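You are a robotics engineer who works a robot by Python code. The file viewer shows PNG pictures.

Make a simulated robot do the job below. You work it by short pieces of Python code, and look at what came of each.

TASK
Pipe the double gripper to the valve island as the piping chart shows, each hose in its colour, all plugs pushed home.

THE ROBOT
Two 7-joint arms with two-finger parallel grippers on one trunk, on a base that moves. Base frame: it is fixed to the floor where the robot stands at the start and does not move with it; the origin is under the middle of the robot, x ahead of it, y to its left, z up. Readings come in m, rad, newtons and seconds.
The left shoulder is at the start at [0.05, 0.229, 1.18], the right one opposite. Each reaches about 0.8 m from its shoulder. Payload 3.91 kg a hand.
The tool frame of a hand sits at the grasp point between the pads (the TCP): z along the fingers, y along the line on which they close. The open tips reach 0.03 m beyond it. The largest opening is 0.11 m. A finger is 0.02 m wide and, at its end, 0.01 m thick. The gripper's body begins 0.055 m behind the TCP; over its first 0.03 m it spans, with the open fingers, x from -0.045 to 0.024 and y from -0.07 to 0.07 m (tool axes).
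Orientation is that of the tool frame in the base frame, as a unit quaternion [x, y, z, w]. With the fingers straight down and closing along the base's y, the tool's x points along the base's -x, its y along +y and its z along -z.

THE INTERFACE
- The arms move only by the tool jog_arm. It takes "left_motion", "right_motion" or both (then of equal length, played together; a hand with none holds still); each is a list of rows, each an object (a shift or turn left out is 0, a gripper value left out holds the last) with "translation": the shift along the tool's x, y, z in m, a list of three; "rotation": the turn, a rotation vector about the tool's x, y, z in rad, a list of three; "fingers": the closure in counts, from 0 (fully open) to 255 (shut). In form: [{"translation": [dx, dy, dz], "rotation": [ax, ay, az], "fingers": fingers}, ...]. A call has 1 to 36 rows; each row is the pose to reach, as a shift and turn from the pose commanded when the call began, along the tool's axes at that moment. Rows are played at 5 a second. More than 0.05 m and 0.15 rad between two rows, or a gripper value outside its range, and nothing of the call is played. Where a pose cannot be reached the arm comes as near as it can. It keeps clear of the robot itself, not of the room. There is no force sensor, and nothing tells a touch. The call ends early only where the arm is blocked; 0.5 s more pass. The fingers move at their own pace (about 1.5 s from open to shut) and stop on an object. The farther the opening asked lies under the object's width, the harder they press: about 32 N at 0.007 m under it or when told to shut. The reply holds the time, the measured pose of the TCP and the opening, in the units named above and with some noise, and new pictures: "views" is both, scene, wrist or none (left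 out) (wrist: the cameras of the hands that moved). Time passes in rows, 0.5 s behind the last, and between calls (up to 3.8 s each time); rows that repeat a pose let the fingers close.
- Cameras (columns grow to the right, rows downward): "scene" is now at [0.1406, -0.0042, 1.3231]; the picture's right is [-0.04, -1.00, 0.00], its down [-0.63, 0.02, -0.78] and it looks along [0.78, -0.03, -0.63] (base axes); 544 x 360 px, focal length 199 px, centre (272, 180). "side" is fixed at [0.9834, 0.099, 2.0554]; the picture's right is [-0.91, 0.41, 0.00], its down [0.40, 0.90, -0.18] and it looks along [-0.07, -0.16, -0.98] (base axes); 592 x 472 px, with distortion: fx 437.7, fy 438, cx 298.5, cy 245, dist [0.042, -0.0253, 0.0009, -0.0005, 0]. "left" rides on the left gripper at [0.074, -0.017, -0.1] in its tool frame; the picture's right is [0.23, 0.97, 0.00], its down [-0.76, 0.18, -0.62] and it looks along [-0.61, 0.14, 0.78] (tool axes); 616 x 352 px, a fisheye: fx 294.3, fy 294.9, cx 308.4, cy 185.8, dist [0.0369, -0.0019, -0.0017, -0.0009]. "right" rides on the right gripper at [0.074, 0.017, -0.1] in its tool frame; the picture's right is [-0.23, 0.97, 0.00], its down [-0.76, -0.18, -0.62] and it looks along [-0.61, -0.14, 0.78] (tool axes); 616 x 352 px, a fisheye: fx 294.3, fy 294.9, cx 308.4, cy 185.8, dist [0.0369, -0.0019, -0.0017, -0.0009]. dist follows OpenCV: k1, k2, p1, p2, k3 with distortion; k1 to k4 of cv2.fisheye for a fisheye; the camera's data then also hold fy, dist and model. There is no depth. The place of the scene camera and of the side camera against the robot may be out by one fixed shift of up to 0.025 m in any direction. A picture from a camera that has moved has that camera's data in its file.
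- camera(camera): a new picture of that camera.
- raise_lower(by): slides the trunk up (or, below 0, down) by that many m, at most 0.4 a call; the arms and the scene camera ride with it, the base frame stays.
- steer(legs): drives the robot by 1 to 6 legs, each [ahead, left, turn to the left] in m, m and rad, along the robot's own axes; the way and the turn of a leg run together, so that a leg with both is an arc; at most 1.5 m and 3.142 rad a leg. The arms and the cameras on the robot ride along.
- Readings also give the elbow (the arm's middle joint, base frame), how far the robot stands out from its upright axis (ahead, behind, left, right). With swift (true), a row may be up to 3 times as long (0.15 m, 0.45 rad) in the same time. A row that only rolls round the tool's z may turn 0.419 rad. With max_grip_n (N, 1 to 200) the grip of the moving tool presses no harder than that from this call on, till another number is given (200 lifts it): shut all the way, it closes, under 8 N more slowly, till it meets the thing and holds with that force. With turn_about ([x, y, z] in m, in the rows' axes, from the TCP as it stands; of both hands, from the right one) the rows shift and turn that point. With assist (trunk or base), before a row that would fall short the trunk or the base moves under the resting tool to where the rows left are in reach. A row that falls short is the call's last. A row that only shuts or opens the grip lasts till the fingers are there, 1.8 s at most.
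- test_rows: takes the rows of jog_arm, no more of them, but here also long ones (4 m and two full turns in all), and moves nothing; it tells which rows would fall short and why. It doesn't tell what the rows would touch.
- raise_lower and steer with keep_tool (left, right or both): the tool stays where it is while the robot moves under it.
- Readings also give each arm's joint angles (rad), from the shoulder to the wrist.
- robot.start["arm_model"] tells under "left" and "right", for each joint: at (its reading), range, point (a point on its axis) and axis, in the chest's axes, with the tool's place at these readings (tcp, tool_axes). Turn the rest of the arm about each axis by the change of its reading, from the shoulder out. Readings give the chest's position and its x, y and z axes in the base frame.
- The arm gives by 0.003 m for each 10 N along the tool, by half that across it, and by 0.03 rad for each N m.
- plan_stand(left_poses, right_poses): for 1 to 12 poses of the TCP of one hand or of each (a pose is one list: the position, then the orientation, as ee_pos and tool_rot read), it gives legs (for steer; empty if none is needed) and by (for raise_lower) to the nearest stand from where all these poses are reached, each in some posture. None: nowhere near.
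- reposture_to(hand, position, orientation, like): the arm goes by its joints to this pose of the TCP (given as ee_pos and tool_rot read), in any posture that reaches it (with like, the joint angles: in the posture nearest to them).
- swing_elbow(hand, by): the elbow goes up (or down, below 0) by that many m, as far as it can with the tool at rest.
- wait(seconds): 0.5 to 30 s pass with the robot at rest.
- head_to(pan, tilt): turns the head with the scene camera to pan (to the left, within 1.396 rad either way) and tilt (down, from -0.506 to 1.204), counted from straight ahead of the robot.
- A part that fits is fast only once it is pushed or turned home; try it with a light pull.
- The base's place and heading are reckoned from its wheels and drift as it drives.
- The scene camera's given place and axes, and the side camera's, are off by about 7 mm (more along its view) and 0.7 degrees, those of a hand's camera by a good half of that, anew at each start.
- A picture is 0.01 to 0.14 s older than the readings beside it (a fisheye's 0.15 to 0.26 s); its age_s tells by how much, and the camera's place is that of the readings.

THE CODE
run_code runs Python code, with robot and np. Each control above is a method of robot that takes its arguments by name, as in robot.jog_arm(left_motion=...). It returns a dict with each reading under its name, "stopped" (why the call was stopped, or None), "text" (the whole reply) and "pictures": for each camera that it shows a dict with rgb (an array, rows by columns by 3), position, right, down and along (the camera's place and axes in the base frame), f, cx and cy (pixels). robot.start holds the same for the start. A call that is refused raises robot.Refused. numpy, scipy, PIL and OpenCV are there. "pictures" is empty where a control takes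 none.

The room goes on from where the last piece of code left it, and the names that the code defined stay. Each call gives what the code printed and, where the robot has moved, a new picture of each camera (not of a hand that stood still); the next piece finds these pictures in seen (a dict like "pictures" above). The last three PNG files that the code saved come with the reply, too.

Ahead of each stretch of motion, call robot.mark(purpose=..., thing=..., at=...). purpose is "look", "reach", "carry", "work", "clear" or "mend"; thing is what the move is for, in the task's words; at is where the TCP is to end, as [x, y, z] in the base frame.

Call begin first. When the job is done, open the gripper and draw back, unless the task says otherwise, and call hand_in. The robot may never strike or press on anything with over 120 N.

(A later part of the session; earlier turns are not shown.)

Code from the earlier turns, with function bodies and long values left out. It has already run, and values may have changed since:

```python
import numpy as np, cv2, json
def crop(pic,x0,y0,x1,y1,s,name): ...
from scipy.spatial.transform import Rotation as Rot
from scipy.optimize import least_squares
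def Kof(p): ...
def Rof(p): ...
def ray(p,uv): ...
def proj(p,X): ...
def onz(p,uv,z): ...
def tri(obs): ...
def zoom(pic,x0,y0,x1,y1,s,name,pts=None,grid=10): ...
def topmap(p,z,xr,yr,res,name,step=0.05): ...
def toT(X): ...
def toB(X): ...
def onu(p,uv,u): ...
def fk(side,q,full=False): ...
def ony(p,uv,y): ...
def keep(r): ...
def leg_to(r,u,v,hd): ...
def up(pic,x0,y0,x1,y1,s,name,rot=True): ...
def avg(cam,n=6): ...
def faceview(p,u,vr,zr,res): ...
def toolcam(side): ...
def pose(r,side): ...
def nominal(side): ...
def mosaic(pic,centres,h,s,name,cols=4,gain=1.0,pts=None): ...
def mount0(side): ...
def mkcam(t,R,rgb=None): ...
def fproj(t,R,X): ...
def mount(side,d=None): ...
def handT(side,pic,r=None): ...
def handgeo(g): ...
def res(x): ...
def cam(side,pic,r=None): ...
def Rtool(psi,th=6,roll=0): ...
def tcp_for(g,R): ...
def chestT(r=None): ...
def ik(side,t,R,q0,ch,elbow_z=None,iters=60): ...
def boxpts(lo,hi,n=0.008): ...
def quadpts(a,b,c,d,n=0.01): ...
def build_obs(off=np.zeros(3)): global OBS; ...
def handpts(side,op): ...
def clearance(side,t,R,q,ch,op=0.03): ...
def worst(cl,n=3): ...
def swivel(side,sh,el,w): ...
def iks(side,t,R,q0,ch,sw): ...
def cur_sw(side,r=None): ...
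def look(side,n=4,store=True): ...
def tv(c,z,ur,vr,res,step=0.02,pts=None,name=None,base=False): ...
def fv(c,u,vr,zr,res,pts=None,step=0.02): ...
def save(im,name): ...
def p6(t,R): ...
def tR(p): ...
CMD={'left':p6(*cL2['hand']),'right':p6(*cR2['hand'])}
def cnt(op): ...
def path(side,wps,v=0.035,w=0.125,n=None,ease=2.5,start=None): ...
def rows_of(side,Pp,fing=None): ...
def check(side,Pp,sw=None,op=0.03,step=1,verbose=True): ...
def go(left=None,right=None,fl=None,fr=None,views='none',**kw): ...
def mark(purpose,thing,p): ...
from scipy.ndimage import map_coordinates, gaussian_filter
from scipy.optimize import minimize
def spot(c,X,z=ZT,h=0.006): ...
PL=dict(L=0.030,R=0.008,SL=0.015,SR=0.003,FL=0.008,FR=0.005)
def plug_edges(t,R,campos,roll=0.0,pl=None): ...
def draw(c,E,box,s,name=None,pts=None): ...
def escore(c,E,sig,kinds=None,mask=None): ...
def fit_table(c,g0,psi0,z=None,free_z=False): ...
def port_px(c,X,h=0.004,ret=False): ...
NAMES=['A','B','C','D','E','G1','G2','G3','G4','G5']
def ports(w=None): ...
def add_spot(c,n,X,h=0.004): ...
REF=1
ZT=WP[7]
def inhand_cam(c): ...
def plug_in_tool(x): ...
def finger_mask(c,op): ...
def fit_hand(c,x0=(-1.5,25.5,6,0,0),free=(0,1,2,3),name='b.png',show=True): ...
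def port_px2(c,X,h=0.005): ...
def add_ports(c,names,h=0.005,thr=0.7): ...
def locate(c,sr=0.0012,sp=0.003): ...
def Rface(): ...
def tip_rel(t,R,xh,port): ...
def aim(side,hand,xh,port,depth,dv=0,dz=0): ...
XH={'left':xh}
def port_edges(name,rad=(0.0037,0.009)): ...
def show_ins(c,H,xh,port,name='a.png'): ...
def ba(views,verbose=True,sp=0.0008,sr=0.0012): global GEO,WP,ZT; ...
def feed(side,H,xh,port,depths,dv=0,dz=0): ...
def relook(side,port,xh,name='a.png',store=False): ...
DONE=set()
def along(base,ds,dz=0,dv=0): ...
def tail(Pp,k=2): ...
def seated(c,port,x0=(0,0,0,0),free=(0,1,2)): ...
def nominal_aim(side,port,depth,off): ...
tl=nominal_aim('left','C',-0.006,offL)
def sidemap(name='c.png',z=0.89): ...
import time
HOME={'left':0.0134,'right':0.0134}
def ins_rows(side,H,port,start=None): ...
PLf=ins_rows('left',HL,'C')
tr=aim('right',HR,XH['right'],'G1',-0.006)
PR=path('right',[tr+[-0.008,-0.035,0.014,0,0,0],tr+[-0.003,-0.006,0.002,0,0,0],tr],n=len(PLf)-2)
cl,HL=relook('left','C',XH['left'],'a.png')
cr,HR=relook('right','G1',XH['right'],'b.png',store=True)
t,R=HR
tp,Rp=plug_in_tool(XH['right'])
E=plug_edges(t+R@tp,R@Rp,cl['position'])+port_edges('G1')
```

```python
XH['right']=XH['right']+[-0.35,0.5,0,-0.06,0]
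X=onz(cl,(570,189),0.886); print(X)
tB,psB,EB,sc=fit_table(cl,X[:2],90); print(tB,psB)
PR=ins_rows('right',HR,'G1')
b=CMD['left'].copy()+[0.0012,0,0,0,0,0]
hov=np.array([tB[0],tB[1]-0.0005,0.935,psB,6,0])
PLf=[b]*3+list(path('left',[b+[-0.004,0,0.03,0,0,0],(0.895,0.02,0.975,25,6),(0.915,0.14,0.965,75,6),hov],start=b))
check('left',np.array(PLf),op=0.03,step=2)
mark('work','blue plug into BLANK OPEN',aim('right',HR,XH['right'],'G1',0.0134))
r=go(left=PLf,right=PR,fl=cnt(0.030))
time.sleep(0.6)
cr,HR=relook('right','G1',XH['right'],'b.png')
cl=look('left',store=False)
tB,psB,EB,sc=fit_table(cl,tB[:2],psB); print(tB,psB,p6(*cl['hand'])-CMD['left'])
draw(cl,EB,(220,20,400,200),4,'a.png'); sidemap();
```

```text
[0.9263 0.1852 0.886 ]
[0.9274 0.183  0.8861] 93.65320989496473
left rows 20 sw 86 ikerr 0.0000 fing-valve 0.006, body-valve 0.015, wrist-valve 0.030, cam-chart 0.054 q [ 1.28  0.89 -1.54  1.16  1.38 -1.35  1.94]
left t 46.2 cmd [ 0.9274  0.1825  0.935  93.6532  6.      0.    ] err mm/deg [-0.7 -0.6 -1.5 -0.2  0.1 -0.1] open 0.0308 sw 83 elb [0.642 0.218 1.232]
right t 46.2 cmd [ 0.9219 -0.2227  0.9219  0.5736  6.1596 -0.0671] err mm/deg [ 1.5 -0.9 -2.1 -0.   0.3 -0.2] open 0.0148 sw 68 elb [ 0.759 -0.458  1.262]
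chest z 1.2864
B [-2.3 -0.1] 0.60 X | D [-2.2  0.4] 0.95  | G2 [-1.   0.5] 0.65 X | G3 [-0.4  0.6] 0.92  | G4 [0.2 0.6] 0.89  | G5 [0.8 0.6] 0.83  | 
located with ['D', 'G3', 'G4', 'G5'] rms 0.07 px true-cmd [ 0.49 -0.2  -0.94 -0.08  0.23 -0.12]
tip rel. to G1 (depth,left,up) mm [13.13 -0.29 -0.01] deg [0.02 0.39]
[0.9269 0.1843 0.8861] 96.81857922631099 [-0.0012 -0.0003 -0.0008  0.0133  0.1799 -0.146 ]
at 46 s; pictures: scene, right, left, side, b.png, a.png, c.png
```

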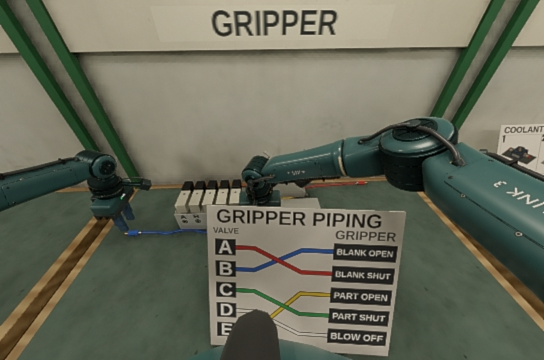

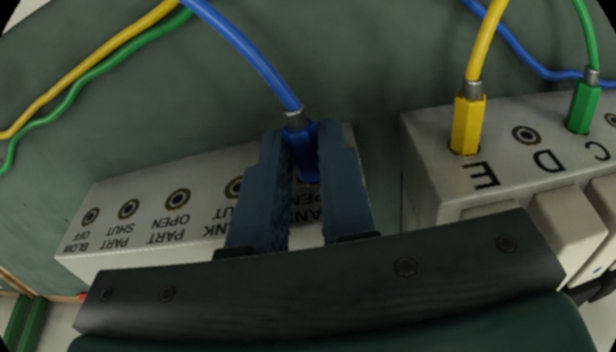

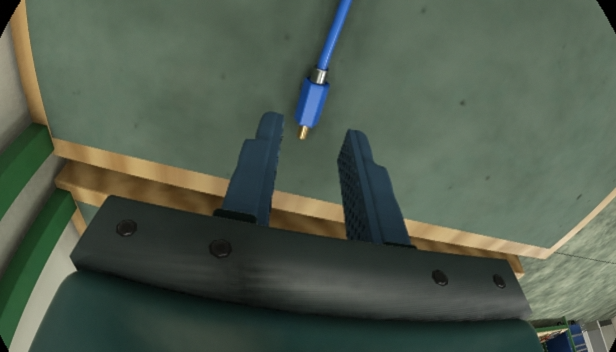

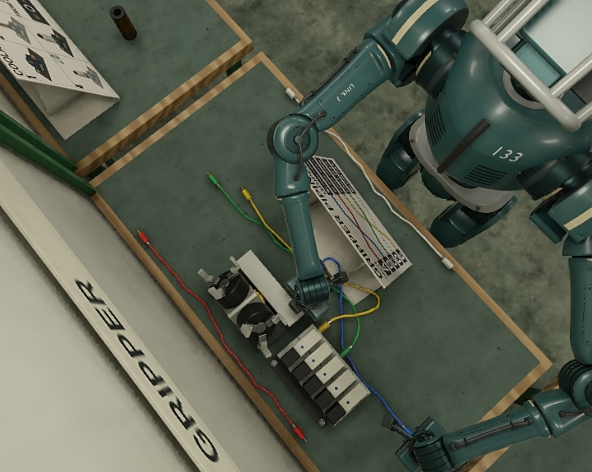

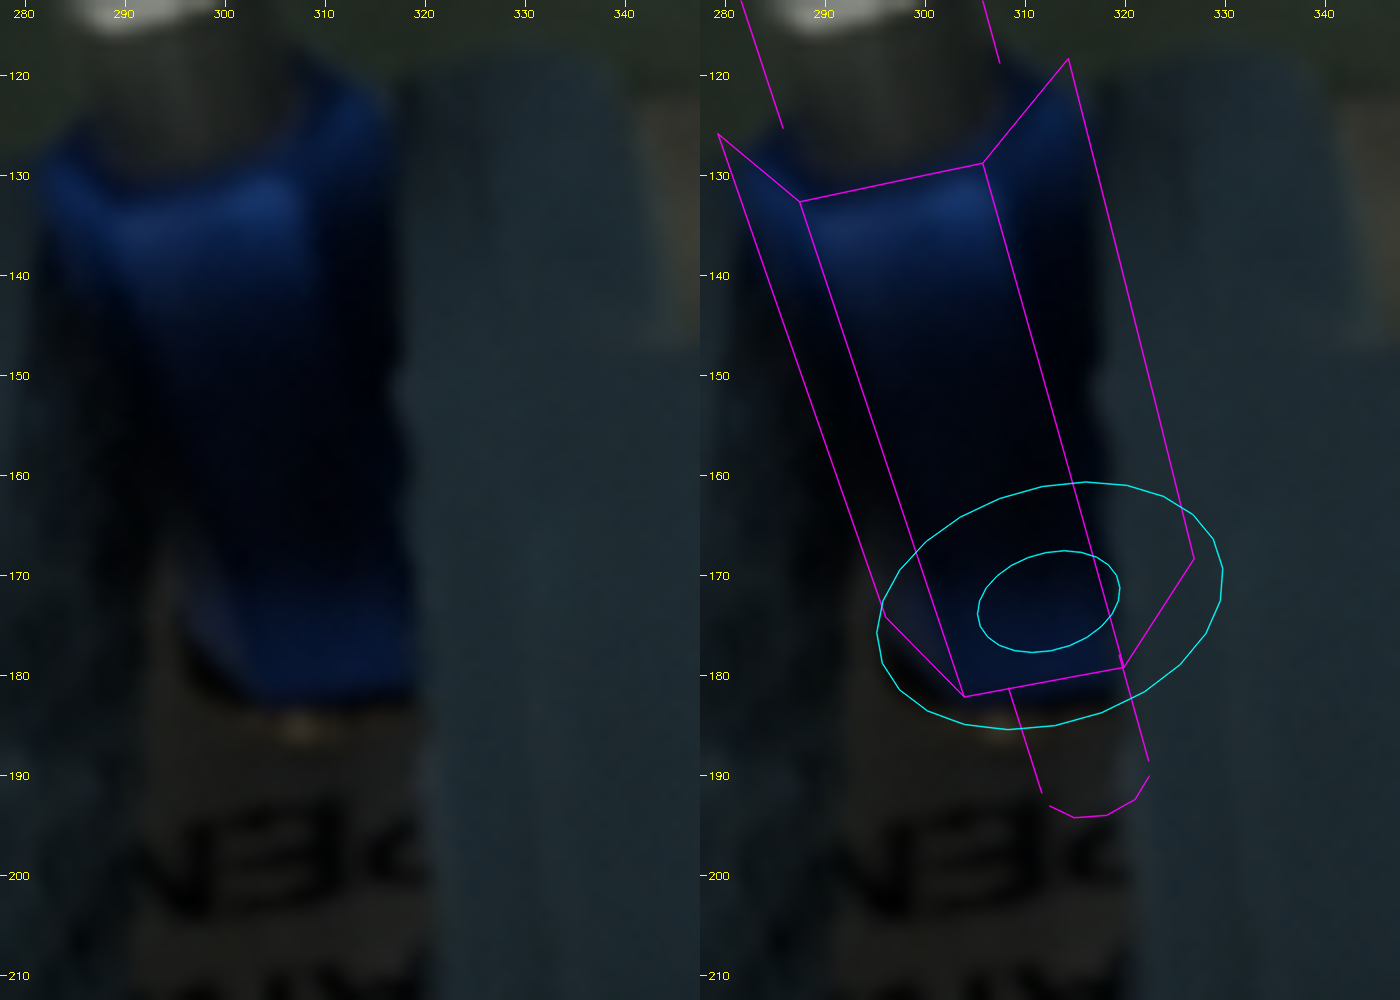

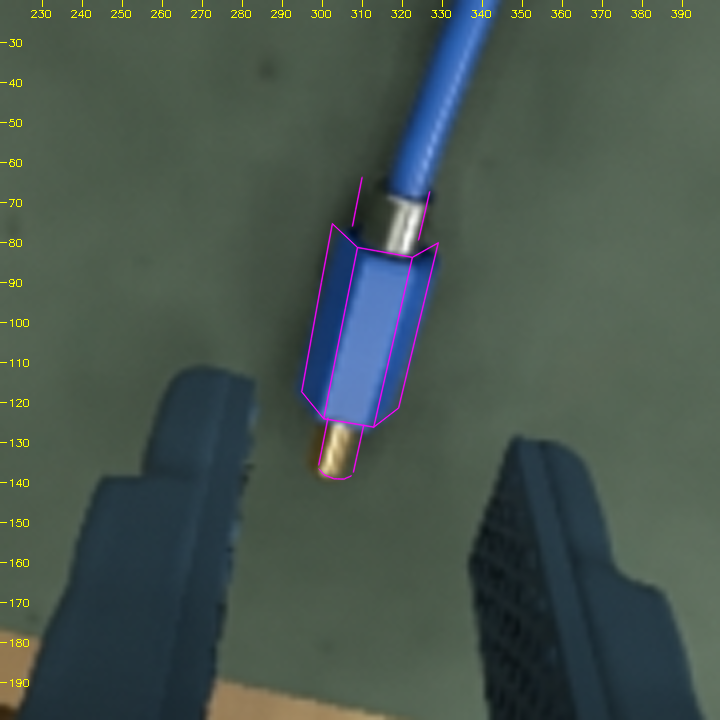

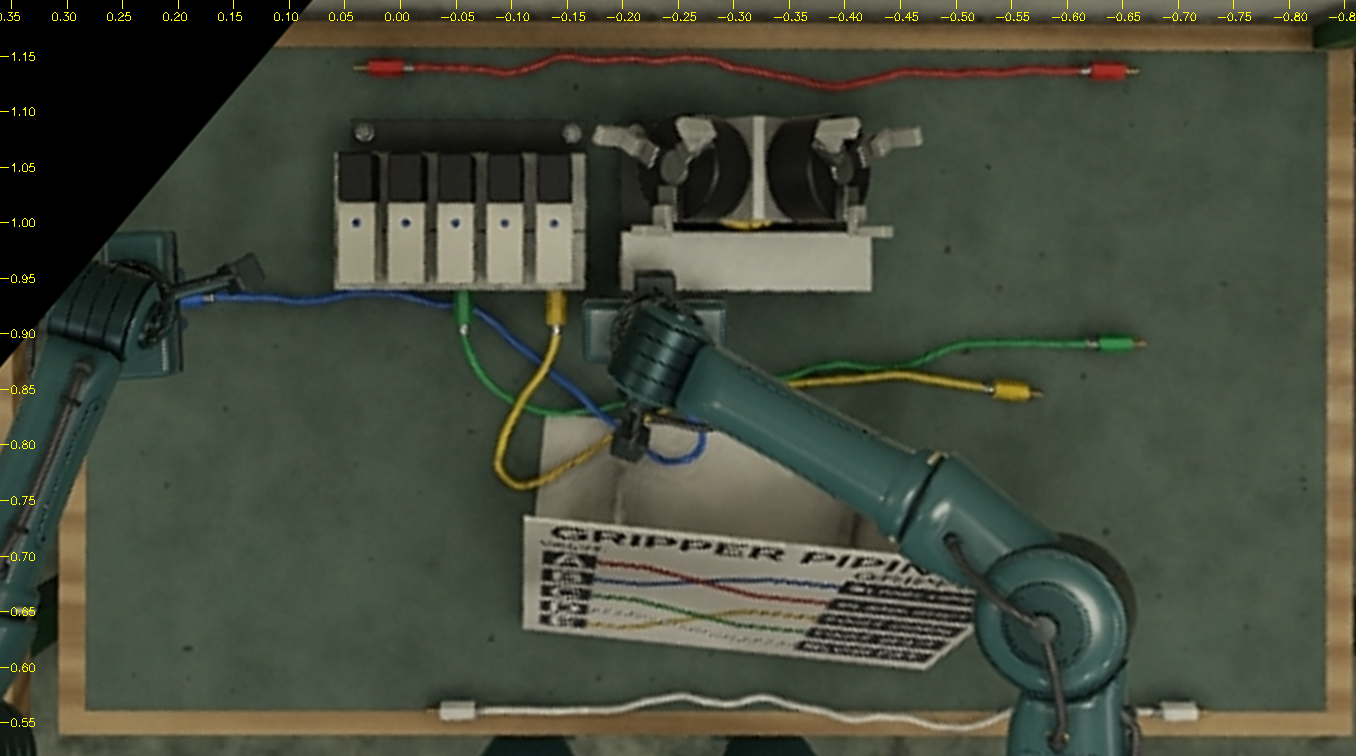

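```python
DONE.add('G1')
def fit_table2(c,g0,psi0,z=None,spread=(0,),rolls=(0,)):
    z=ZT+0.0069 if z is None else z; best=None
    for ro in rolls:
      for dp in spread:
        for dl in (0,0.003,-0.003):
            a=np.radians(psi0); gg=np.array(g0[:2])+dl*np.array([np.cos(a),np.sin(a)])
            def mk(x): return np.array([gg[0]+x[0]*1e-3,gg[1]+x[1]*1e-3,z]),Rot.from_euler('z',psi0+dp+x[2]*2,degrees=True).as_matrix()
            x=np.zeros(3)
            for sig,st in((2.0,2.0),(1.2,1.),(0.7,0.4)):
                so=minimize(lambda x:-escore(c,plug_edges(*mk(x),c['position'],np.radians(ro)),sig),x,method='Nelder-Mead',options=dict(initial_simplex=np.vstack([x,x+st*np.eye(3)]),xatol=0.05,fatol=0.02)); x=so.x
            if best is None or -so.fun>best[3]:
                t,R=mk(x); best=(t,psi0+dp+x[2]*2,plug_edges(t,R,c['position'],np.radians(ro)),-so.fun,ro)
    return best[:4]
tB,psB,EB,sc=fit_table2(cl,tB,92,spread=(-3,0)); print(tB,psB,sc)
draw(cl,EB,(260,50,360,160),7,'a.png')
def grasp_pose(side,c,t,psi,roll=0,back=0.0008,z=0.8855,th=6):
    off=p6(*c['hand'])-CMD[side]; off[2]=0; off[3:]=0; a=np.radians(psi)
    return np.array([t[0]-back*np.cos(a),t[1]-back*np.sin(a),z,psi,th,roll])-off
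gL=grasp_pose('left',cl,tB,psB); print(gL)
b=CMD['right'].copy()+[0.0012,0,0,0,0,0]
hov=np.array([0.850,-0.543,0.94,-97,6,0])
PR=[b]*3+list(path('right',[b+[-0.004,0,0.03,0,0,0],(0.905,-0.33,0.985,-20,6),(0.875,-0.48,0.98,-70,6),hov],start=b))
check('right',np.array(PR),op=0.03,step=2);check('right',np.array(PR),op=0.03,step=2,sw=80)
PLf=list(path('left',[gL],n=6)); PLf=PLf+[gL]*(len(PR)-6)
mark('reach','blue hose valve-end plug and yellow hose gripper-end plug',gL)
r=go(left=PLf,right=PR,fl=[cnt(0.03)]*7+[255],fr=cnt(0.030))
time.sleep(0.6)
cl=look('left',store=False);cr=look('right',store=False)
XH['left']=fit_hand(cl,x0=(-0.5,26.4,6,0,0),free=(0,3),name='b.png')
tY,psY,EY,sc=fit_table2(cr,hov,-97,spread=(-4,4)); print(tY,psY,sc)
draw(cr,EY,(220,20,400,200),4,'c.png');
```

```text
[0.9269 0.1843 0.8861] 96.82500478560692 123.16366961143122
[ 0.9282  0.1838  0.8855 96.825   6.      0.    ]
right rows 21 sw 68 ikerr 0.0000 fing-gripper 0.007, body-valve 0.018, body-gripper 0.030, fing-valve 0.030 q [ 1.67  0.9  -2.13  1.71 -1.65  1.16 -0.61]
right rows 21 sw 80 ikerr 0.0000 fing-gripper 0.007, body-valve 0.018, fore-chart 0.025, body-gripper 0.030 q [ 1.43  0.96 -1.8   1.71 -1.77  1.32 -0.64]
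left t 51.4 cmd [ 0.9282  0.1838  0.8855 96.825   6.      0.    ] err mm/deg [ 0.7  0.1  0.1 -0.   0.  -0. ] open 0.0147 sw 80 elb [0.654 0.206 1.213]
right t 51.4 cmd [  0.85   -0.543   0.94  -97.      6.      0.   ] err mm/deg [ 1.1  1.2 -1.2  0.2 -0.3  0.3] open 0.0309 sw 67 elb [ 0.656 -0.696  1.3  ]
chest z 1.2864
in hand [-0.65 26.4   6.    0.41  0.  ] score 79.3 tip [-29.49   0.41  29.43]
[ 0.8548 -0.5459  0.8861] -95.19319253536803 127.56952392187199
at 51 s; pictures: scene, right, left, side, a.png, b.png, c.png
```

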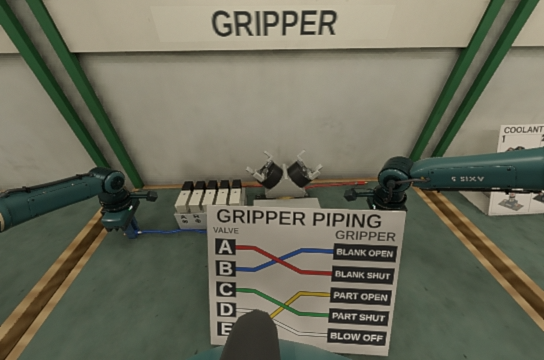

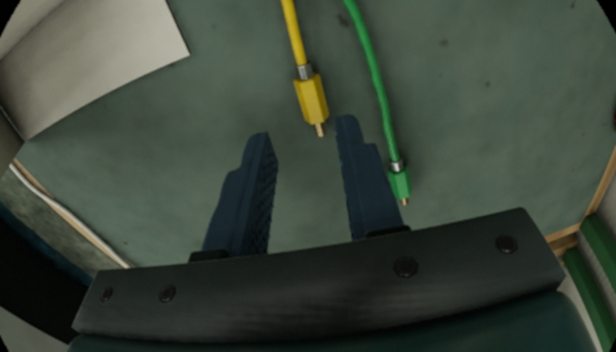

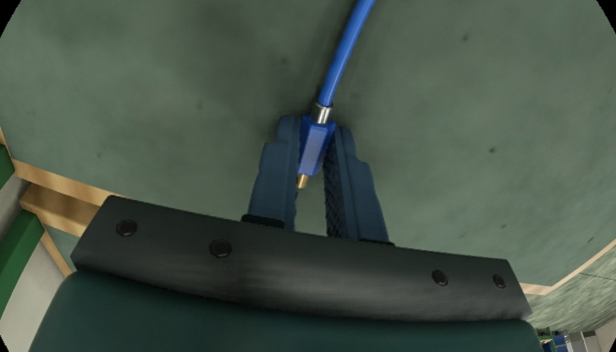

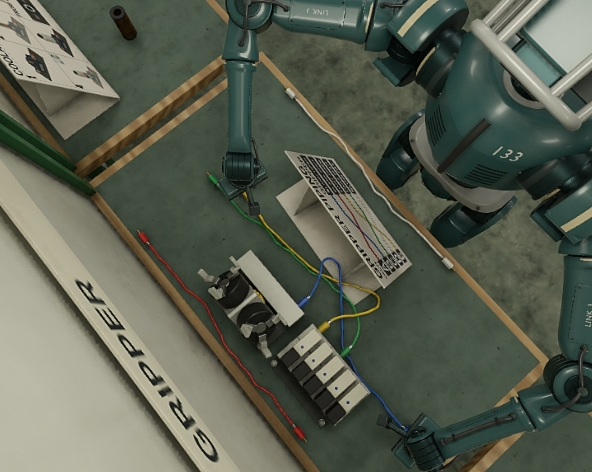

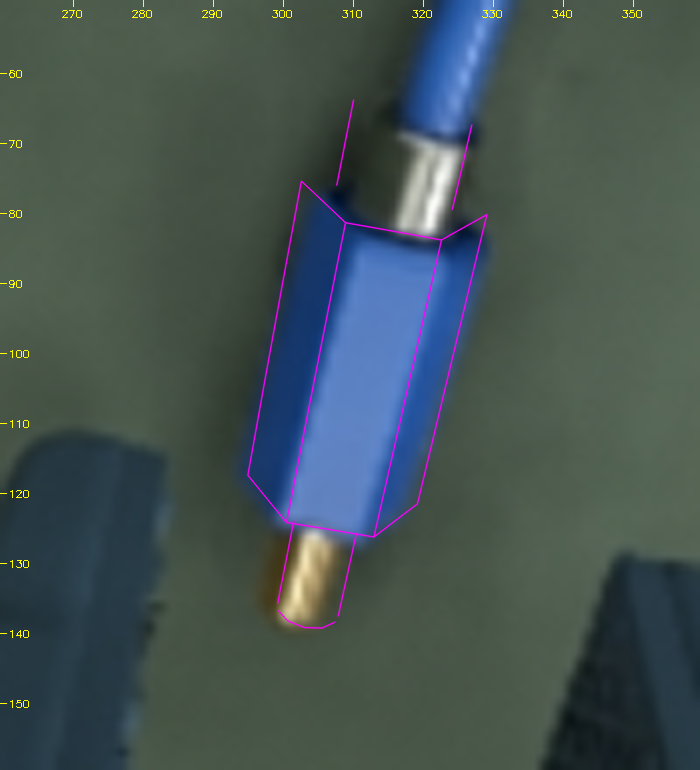

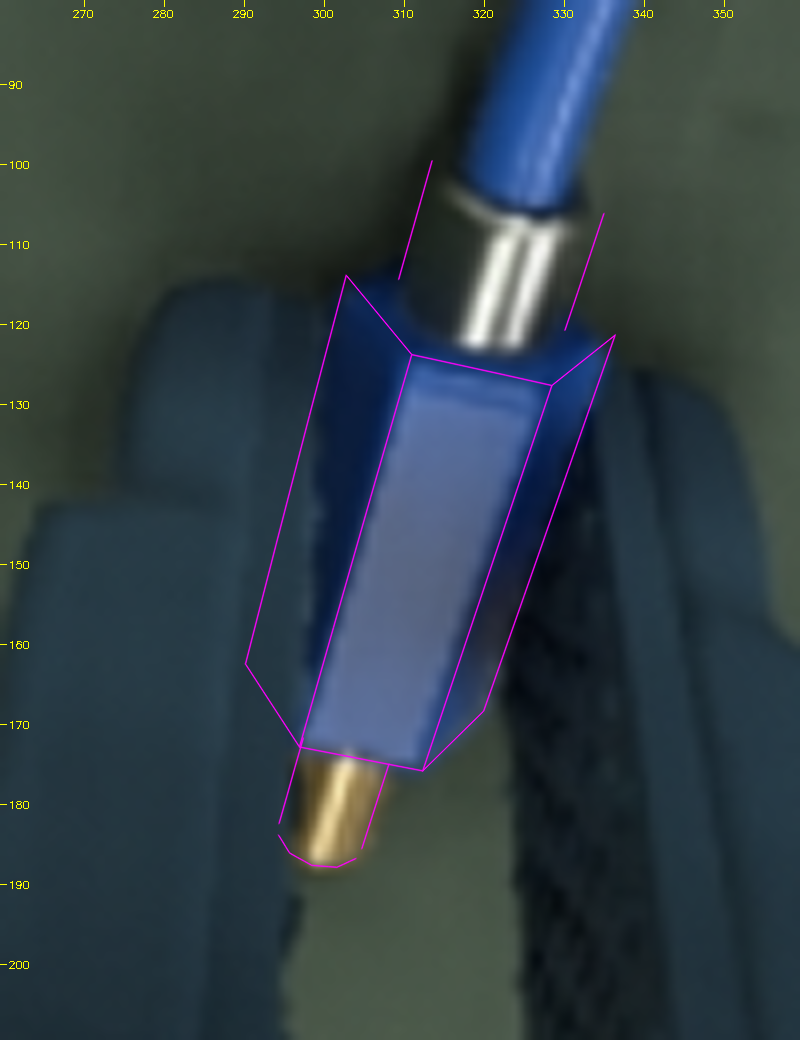

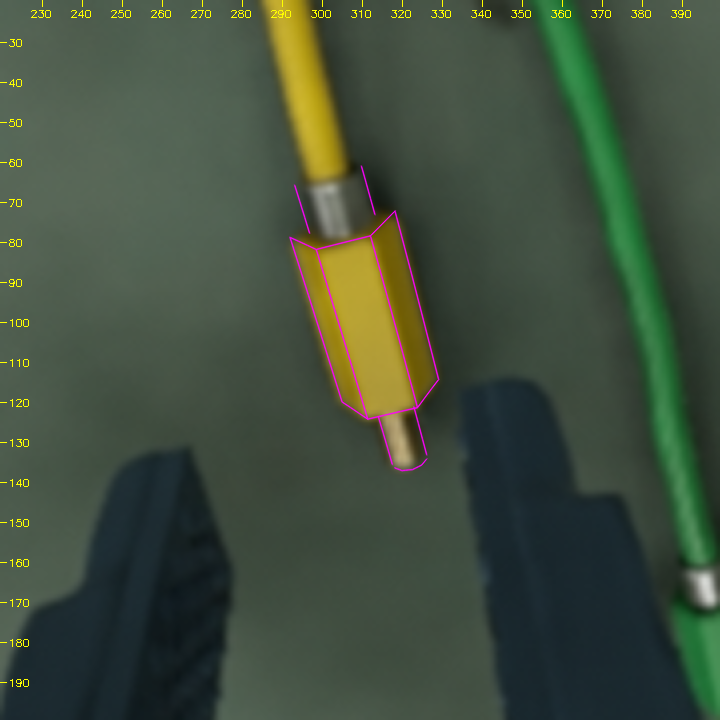

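```python
XH['left'][3]=0.1
offL=np.array([-0.0008,0.0003,0.0003,0.2,-0.1,0.1])
tl=nominal_aim('left','B',-0.006,offL)
PLf=path('left',[(0.905,0.172,0.92,90,6),(0.83,0.115,0.95,58,6),(0.835,0.045,0.955,22,6),(0.885,-0.005,0.935,3,6),tl],v=0.028,w=0.11)
check('left',PLf,op=0.016,step=2)
gR=grasp_pose('right',cr,tY,psY)
PR=list(path('right',[gR],n=6)); check('right',np.array(PR),op=0.03,step=2)
mark('carry','blue hose to valve port B',tl)
r=go(left=PLf,right=PR,fr=[cnt(0.03)]*7+[255])
time.sleep(0.6)
cl,HL=relook('left','B',XH['left'],'a.png')
cr=look('right',store=False)
XH['right']=fit_hand(cr,x0=(-1,26.3,6,-0.5,0),free=(0,3),name='b.png')
sidemap();
```

```text
left rows 20 sw 80 ikerr 0.0000 body-valve 0.018, fing-valve 0.025, cam-valve 0.041, wrist-valve 0.042 q [ 1.41  0.71 -1.81  1.55  1.36 -1.15  0.91]
right rows 6 sw 67 ikerr 0.0000 j6-chart 0.052, fing-chart 0.052, fore-chart 0.054, wrist-chart 0.065 q [ 1.52  0.85 -2.11  1.6  -1.71  1.08 -0.65]
left t 55.9 cmd [ 0.9034 -0.0238  0.9212  0.2745  6.1    -0.1   ] err mm/deg [-0.1  1.8 -0.6  0.2  0.1 -0.5] open 0.0147 sw 85 elb [0.679 0.181 1.223]
right t 55.9 cmd [  0.8543  -0.5455   0.8855 -95.1932   6.       0.    ] err mm/deg [ 0.8  1.  -0.1  0.2  0.1 -0. ] open 0.0148 sw 64 elb [ 0.673 -0.683  1.272]
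chest z 1.2872
A [ 2.4 -5. ] 0.23 X | D [1.4 1.9] 0.94  | 
located with ['D'] rms 0.00 px true-cmd [-0.48  0.91 -1.06  0.27  0.1  -0.38]
tip rel. to B (depth,left,up) mm [-5.68  0.63 -1.25] deg [0.07 0.2 ]
in hand [-2.62 26.3   6.   -0.66  0.  ] score 76.0 tip [-31.47  -0.66  29.33]
at 56 s; pictures: scene, right, left, side, a.png, b.png, c.png
```

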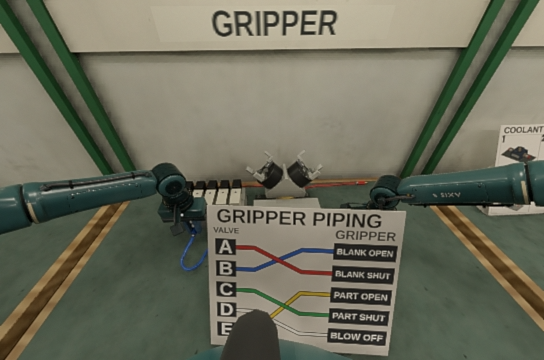

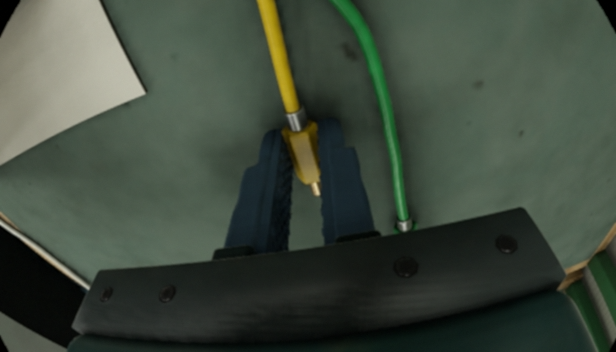

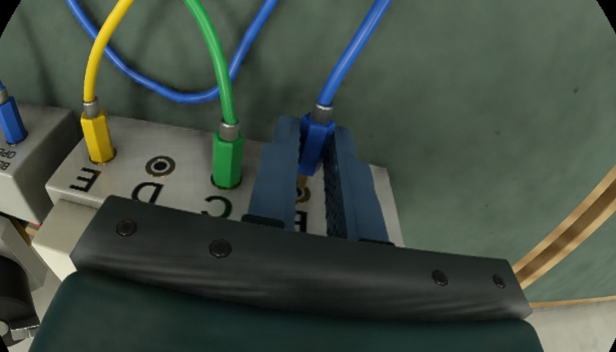

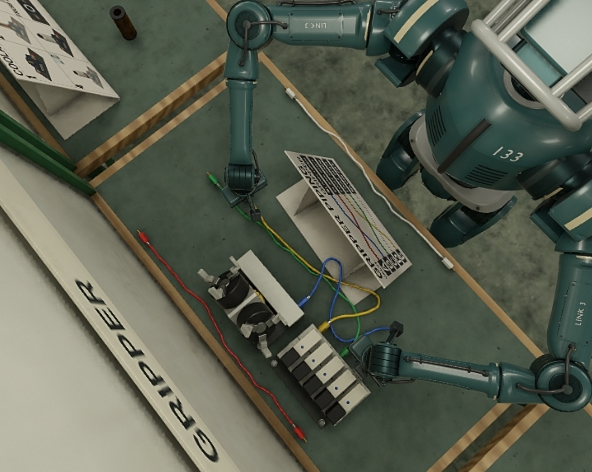

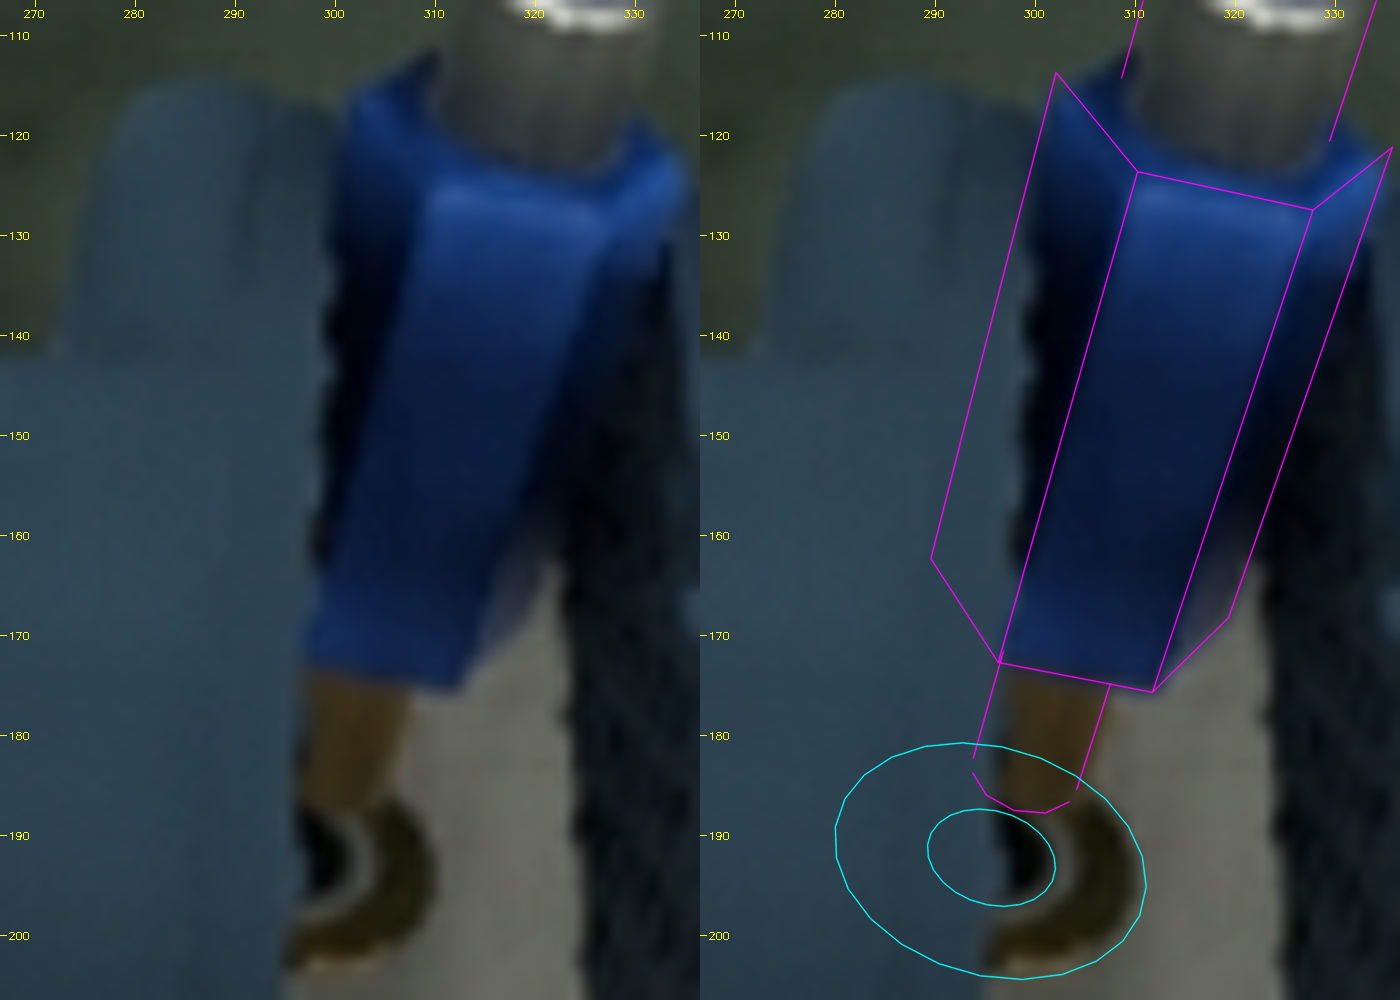

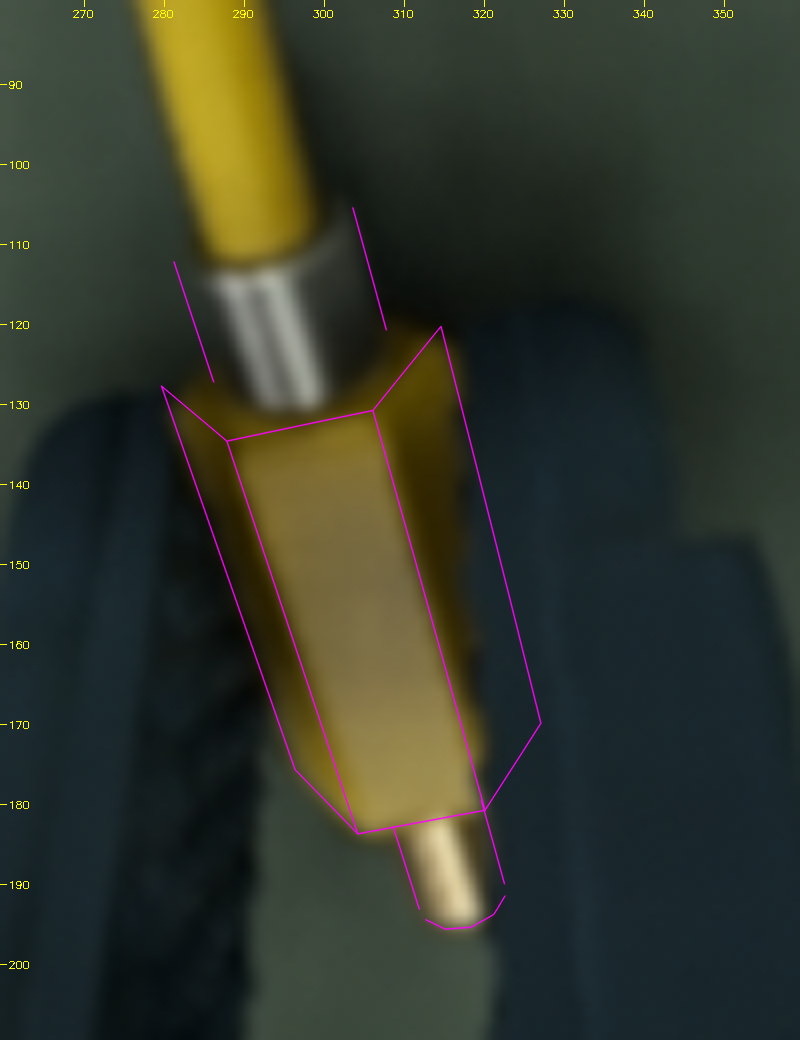

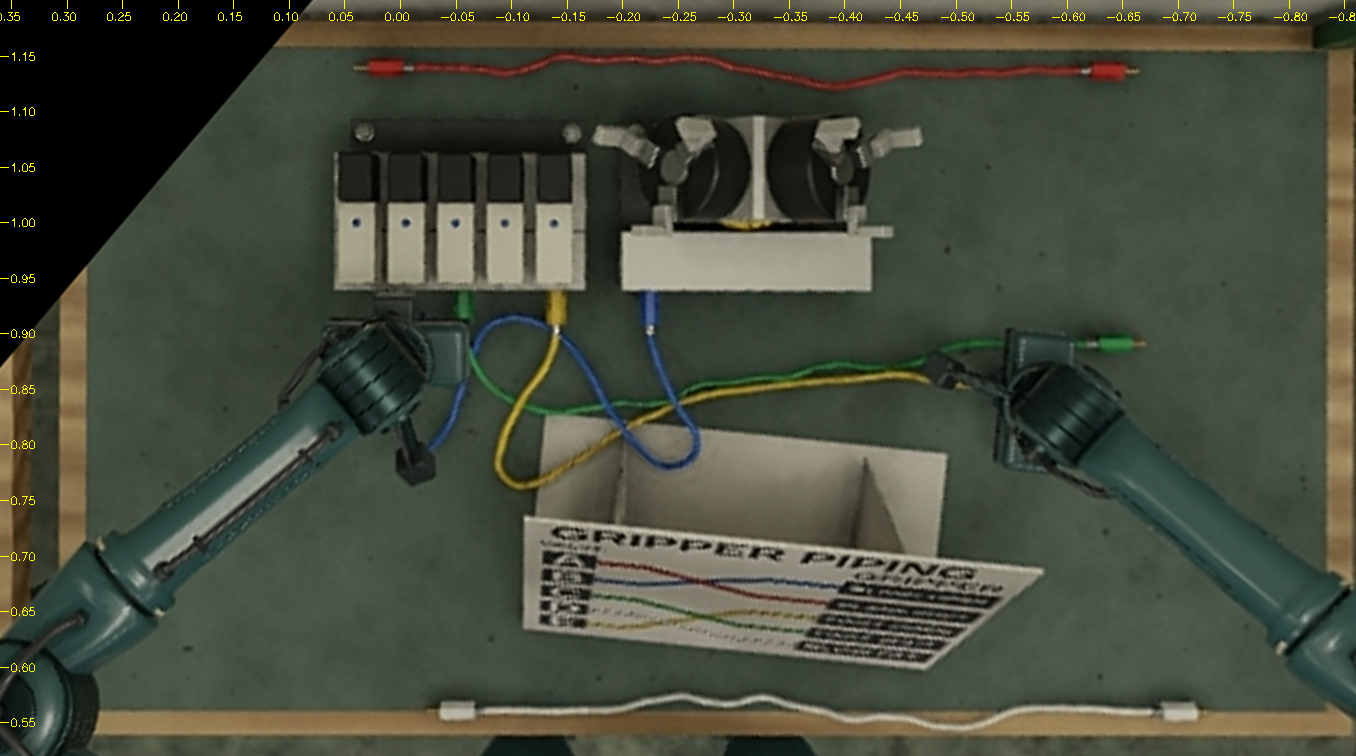

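```python
def hull_fill(m,uv,grow=0):
    uv=uv[np.isfinite(uv).all(1)]; cv2.fillConvexPoly(m,cv2.convexHull(np.round(np.clip(uv,-500,1200)*8).astype(np.int32)),0,8,3)
def cyl(x0,x1,r,n=12):
    a=np.linspace(0,2*np.pi,n,endpoint=False); return np.vstack([np.c_[np.full(n,x),r*np.cos(a),r*np.sin(a)] for x in(x0,x1)])
def occl(c,xh=None,op=0.0150):
    q=inhand_cam(c); m=np.ones(c['rgb'].shape[:2],np.uint8); h=op/2
    for sg in(-1,1):
        for z0,z1,th in((-0.055,0.004,0.0155),(0.004,0.0305,0.0115)):
            hull_fill(m,proj(q,[[x,sg*y,z] for x in(-.0098,.0098) for y in(h,h+th) for z in np.linspace(z0,z1,5)]))
    rail=proj(q,[[0.0215,y,-0.052] for y in np.linspace(-.057,.057,12)]+[[0.024,y,-0.09] for y in np.linspace(.057,-.057,12)])
    cv2.fillPoly(m,[np.round(rail).astype(np.int32)],0)
    if xh is not None:
        tp,Rp=plug_in_tool(xh)
        for a in(cyl(-.015,.0155,.008),cyl(.015,.0295,.0031),cyl(-.05,-.015,.005)): hull_fill(m,proj(q,a@Rp.T+tp))
    return cv2.erode(m,np.ones((3,3),np.uint8))
def port_px3(c,X,mask,h=0.004):
    res=0.00025; b=np.arange(-0.011,0.011+1e-9,res); V,Z=np.meshgrid(b,b,indexing='ij'); X=np.array(X,float)
    a=np.arange(-0.011-h,0.011+h+1e-9,res); V,Z=np.meshgrid(a,a,indexing='ij')
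    uv=proj(c,X+np.c_[np.zeros(V.size),V.ravel(),Z.ravel()]@Rface().T)
    g=map_coordinates(c['rgb'][...,2].astype(float),[uv[:,1],uv[:,0]],order=3,mode='nearest')
    w=map_coordinates(mask.astype(float),[uv[:,1],uv[:,0]],order=1,mode='constant')>0.99
    w&=c['rgb'].max(2)[np.clip(uv[:,1],0,351).astype(int),np.clip(uv[:,0],0,615).astype(int)]>1
    rs=np.arange(0,0.02,0.00005); prof=gaussian_filter(np.where(rs<0.0037,0,np.where(rs<0.006,0.6,np.where(rs<0.009,0.1,1.0))),9)
    Vv,Zz,g=V.ravel()[w],Z.ravel()[w],g[w]
    def sc(d):
        rr=np.hypot(Vv-d[0]*1e-3,Zz-d[1]*1e-3); k=np.clip((0.0112-rr)/0.001,0,1); T_=np.interp(rr,rs,prof); s=k.sum()
        if s<600: return 0
        t=T_-(k*T_).sum()/s; gg=g-(k*g).sum()/s; return -(k*t*gg).sum()/np.sqrt((k*t*t).sum()*(k*gg*gg).sum()+1e-9)
    G=[(sc((i,j)),i,j) for i in np.arange(-h*1e3+1,h*1e3,1.) for j in np.arange(-h*1e3+1,h*1e3,1.)]; _,i,j=min(G)
    so=minimize(sc,[i,j],method='Nelder-Mead',options=dict(initial_simplex=[[i,j],[i+.4,j],[i,j+.4]],xatol=0.01,fatol=1e-5))
    Y=X+Rface()@[0,so.x[0]*1e-3,so.x[1]*1e-3]; frac=(np.hypot(Vv-so.x[0]*1e-3,Zz-so.x[1]*1e-3)<0.0105).sum()/(np.pi*0.0105**2/res**2)
    return proj(c,Y),so.x,-so.fun,frac
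SEATX=-0.0152
def seated_px(c,name,mask):
    p=ports()[NAMES.index(name)]+Rface()@[SEATX,0,0]; d=p-c['position']; d/=np.linalg.norm(d); e1=np.cross(d,[1,0,0]); e1/=np.linalg.norm(e1); e2=np.cross(d,e1)
    mf=mask.astype(float); mk=lambda A:map_coordinates(mf,[A[:,1],A[:,0]],order=1,mode='constant')
    E_=lambda y:[e for e in plug_edges(p+(y[0]*e1+y[1]*e2)*1e-3,Rface(),c['position'],0,dict(PL,L=0.0294,R=0.0079,FR=0.0046)) if e[2] not in('stem','tip')]
    y=np.zeros(2)
    for sig,st in((1.6,.8),(0.8,0.3)):
        y=minimize(lambda y:-escore(c,E_(y),sig,mask=mk),y,method='Nelder-Mead',options=dict(initial_simplex=np.vstack([y,y+st*np.eye(2)]),xatol=0.03,fatol=0.01)).x
    return proj(c,p+(y[0]*e1+y[1]*e2)*1e-3),p,y
def solve_pose(c,X,uv,sg,sr=0.0012,sp=0.002):
    t0,R0=c['hand']; tm,Rm=mount(c['side']); X=np.array(X);uv=np.array(uv);sg=np.array(sg)[:,None]
    def hp(d): return t0+d[:3],Rot.from_rotvec(d[3:]).as_matrix()@R0
    def f(d):
        t,R=hp(d); return np.r_[((fproj(t+R@tm,R@Rm,X)-uv)/sg).ravel(),d[:3]/sp,d[3:]/sr]
    so=least_squares(f,np.zeros(6),x_scale=1e-3,loss='soft_l1'); t,R=hp(so.x); c['hand2']=(t,R)
    c['position']=t+R@tm; c['right'],c['down'],c['along']=(R@Rm).T
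    return (t,R),so.fun[:-6].reshape(-1,2)*sg,np.sqrt(np.diag(np.linalg.pinv(so.jac.T@so.jac)))[:3]
def locate2(c,xh=None,op=0.015,sp=0.002,h=0.005,verbose=True):
    m=occl(c,xh,op); Pn=ports()
    for it in range(2):
        mm=m.copy(); X=[];uv=[];sg=[];nm=[]
        vis=lambda Q:(lambda u:8<u[0]<608 and 8<u[1]<344 and np.hypot(u[0]-308,u[1]-186)<330)(proj(c,Q))
        for n in DONE:
            p=Pn[NAMES.index(n)]
            if vis(p): hull_fill(mm,proj(c,cyl(-.04,0,.009)@Rface().T+p))
        for k,n in enumerate(NAMES):
            if np.linalg.norm(Pn[k]-c['position'])>0.29 or not vis(Pn[k]): continue
            if n in DONE:
                if it==0: continue
                u_=np.round(proj(c,Pn[k]+Rface()@[SEATX,0,0])).astype(int)
                if not vis(Pn[k]+Rface()@[-0.03,0,0]) or m[max(0,u_[1]-14):u_[1]+15,max(0,u_[0]-12):u_[0]+13].mean()<0.9: continue
                a,p,y=seated_px(c,n,m); X.append(p);uv.append(a);sg.append(0.9);nm.append(n+'*')
            else:
                a,d,s,fr_=port_px3(c,Pn[k],mm,h if it==0 else 0.002)
                if s>0.85 and fr_>0.22: X.append(Pn[k]);uv.append(a);sg.append(0.2 if fr_>0.9 else 0.4);nm.append(n+('' if fr_>0.9 else '~'))
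        if X: H,e,sd=solve_pose(c,X,uv,sg,sp=sp)
        elif it==1: print('no landmarks'); return c['hand']
    if verbose: print('landmarks',{n:tuple(float(x) for x in np.round(v,1)) for n,v in zip(nm,e)},'sd',np.round(sd*1e3,2),'true-cmd',np.round((p6(*H)-CMD[c['side']])*[1e3,1e3,1e3,1,1,1],2))
    return H
def relook(side,port,xh,name='a.png',store=False,**kw):
    c=look(side,n=3,store=store); c['stand']=REF; c['obs']={}
    H=locate2(c,xh,**kw); d,a=tip_rel(*H,xh,port); print('tip rel. to',port,'(depth,left,up) mm',np.round(d*1e3,2),'deg',np.round(a,2))
    if name: show_ins(c,H,xh,port,name)
    return c,H
cl,HL=relook('left','B',XH['left'],'a.png')
```

```text
landmarks {'B~': (-0.0, 0.4), 'C*': (0.3, 1.0), 'D': (-0.0, -0.1), 'E*': (0.2, -0.2)} sd [0.38 0.19 0.39] true-cmd [-1.28  1.4  -0.15  0.25  0.1  -0.36]
tip rel. to B (depth,left,up) mm [-6.47  1.13 -0.35] deg [0.05 0.2 ]
at 56 s; pictures: a.png
```

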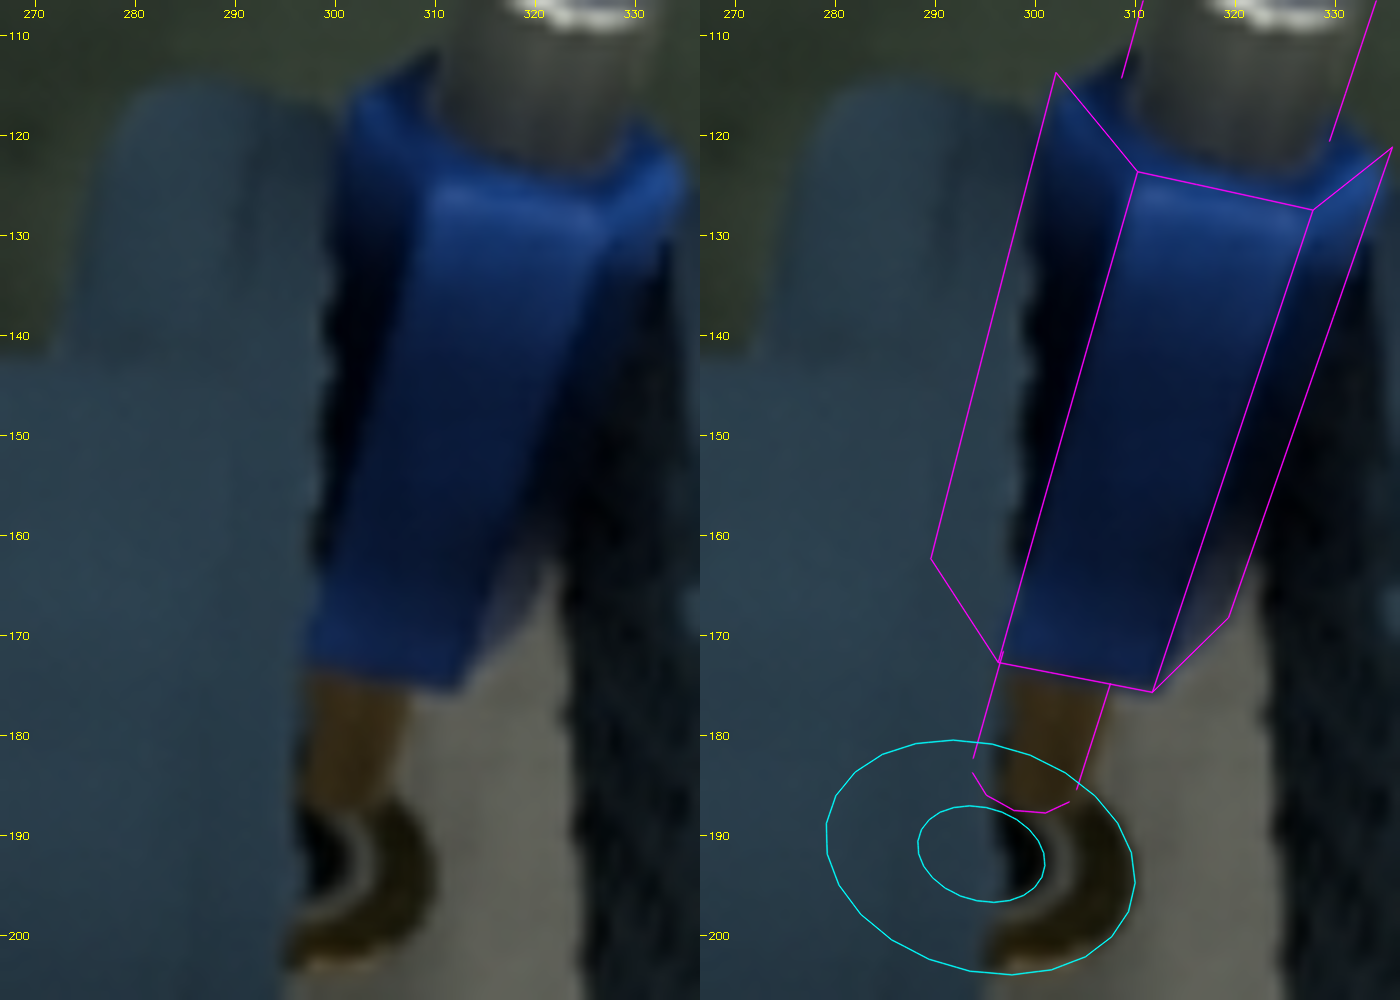

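```python
PLf=ins_rows('left',HL,'B')
offR=np.array([-0.0004,0,-0.0005,-0.1,-0.1,0.1])
tr=nominal_aim('right','G3',-0.006,offR)
PR=path('right',[(0.86,-0.53,0.92,-88,6),(0.877,-0.47,0.952,-55,6),(0.892,-0.40,0.952,-18,6),(0.895,-0.335,0.935,0,6),tr],v=0.026,w=0.11)
PR=tail(PR,1)
check('right',PR,op=0.016,step=2);check('right',PR,op=0.016,step=2,sw=78)
mark('work','blue plug into valve port B',aim('left',HL,XH['left'],'B',0.0134))
r=go(left=PLf,right=PR)
a0=robot.camera(camera='right')['pictures']['right']; time.sleep(1.0); a1=robot.camera(camera='right')['pictures']['right']
print('shift between pictures',cv2.phaseCorrelate(a0['rgb'][100:200,400:528,0].astype(np.float32),a1['rgb'][100:200,400:528,0].astype(np.float32)),a0['position'],a1['position'],a0['age_s'],a1['age_s'])
cl,HL=relook('left','B',XH['left'],'a.png')
cr,HR=relook('right','G3',XH['right'],'b.png')
sidemap();
```

```text
right rows 21 sw 64 ikerr 0.0000 fing-gripper 0.026, fore-chart 0.041, j6-chart 0.049, body-gripper 0.050 q [ 1.6   0.26 -2.13  1.42 -1.56  0.99 -1.96]
right rows 21 sw 78 ikerr 0.0000 fing-gripper 0.026, fore-chart 0.027, j6-chart 0.049, body-gripper 0.050 q [ 1.45  0.33 -1.89  1.42 -1.74  1.16 -1.98]
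left t 61.1 cmd [ 0.9217 -0.0247  0.9216  0.2262  5.8972  0.361 ] err mm/deg [ 2.   0.7 -1.7  0.3  0.2  0. ] open 0.0147 sw 84 elb [0.691 0.17  1.227]
right t 61.1 cmd [ 0.9033 -0.3026  0.9216  0.5745  6.1    -0.1   ] err mm/deg [ 1.6 -0.9 -0.9 -0.3  0.1 -0.1] open 0.0148 sw 69 elb [ 0.747 -0.535  1.271]
chest z 1.286
shift between pictures ((0.050716484533658956, -0.0292261240471845), 1.0077989530563354) [ 0.8648 -0.0414  1.0377] [ 0.8648 -0.0414  1.0377] 0.203 0.203
landmarks {'A~': (-0.0, 0.2), 'C*': (0.5, 0.9), 'D': (-0.0, -0.1), 'E*': (0.0, -0.4)} sd [0.24 0.15 0.27] true-cmd [ 0.09  1.25 -0.41  0.35  0.29 -0.08]
tip rel. to B (depth,left,up) mm [13.27 -0.11 -0.17] deg [0.1  0.18]
landmarks {'D': (0.0, -0.0), 'E*': (-0.6, 0.1), 'G1*': (0.6, -0.0), 'G2': (0.0, -0.1), 'G3~': (-0.3, 0.1), 'G5': (0.0, 0.1)} sd [0.14 0.13 0.14] true-cmd [ 0.7   1.43 -0.39 -0.23  0.17 -0.16]
tip rel. to G3 (depth,left,up) mm [-4.88  1.35  0.26] deg [-0.13  0.27]
at 61 s; pictures: scene, right, left, side, a.png, b.png, c.png
```

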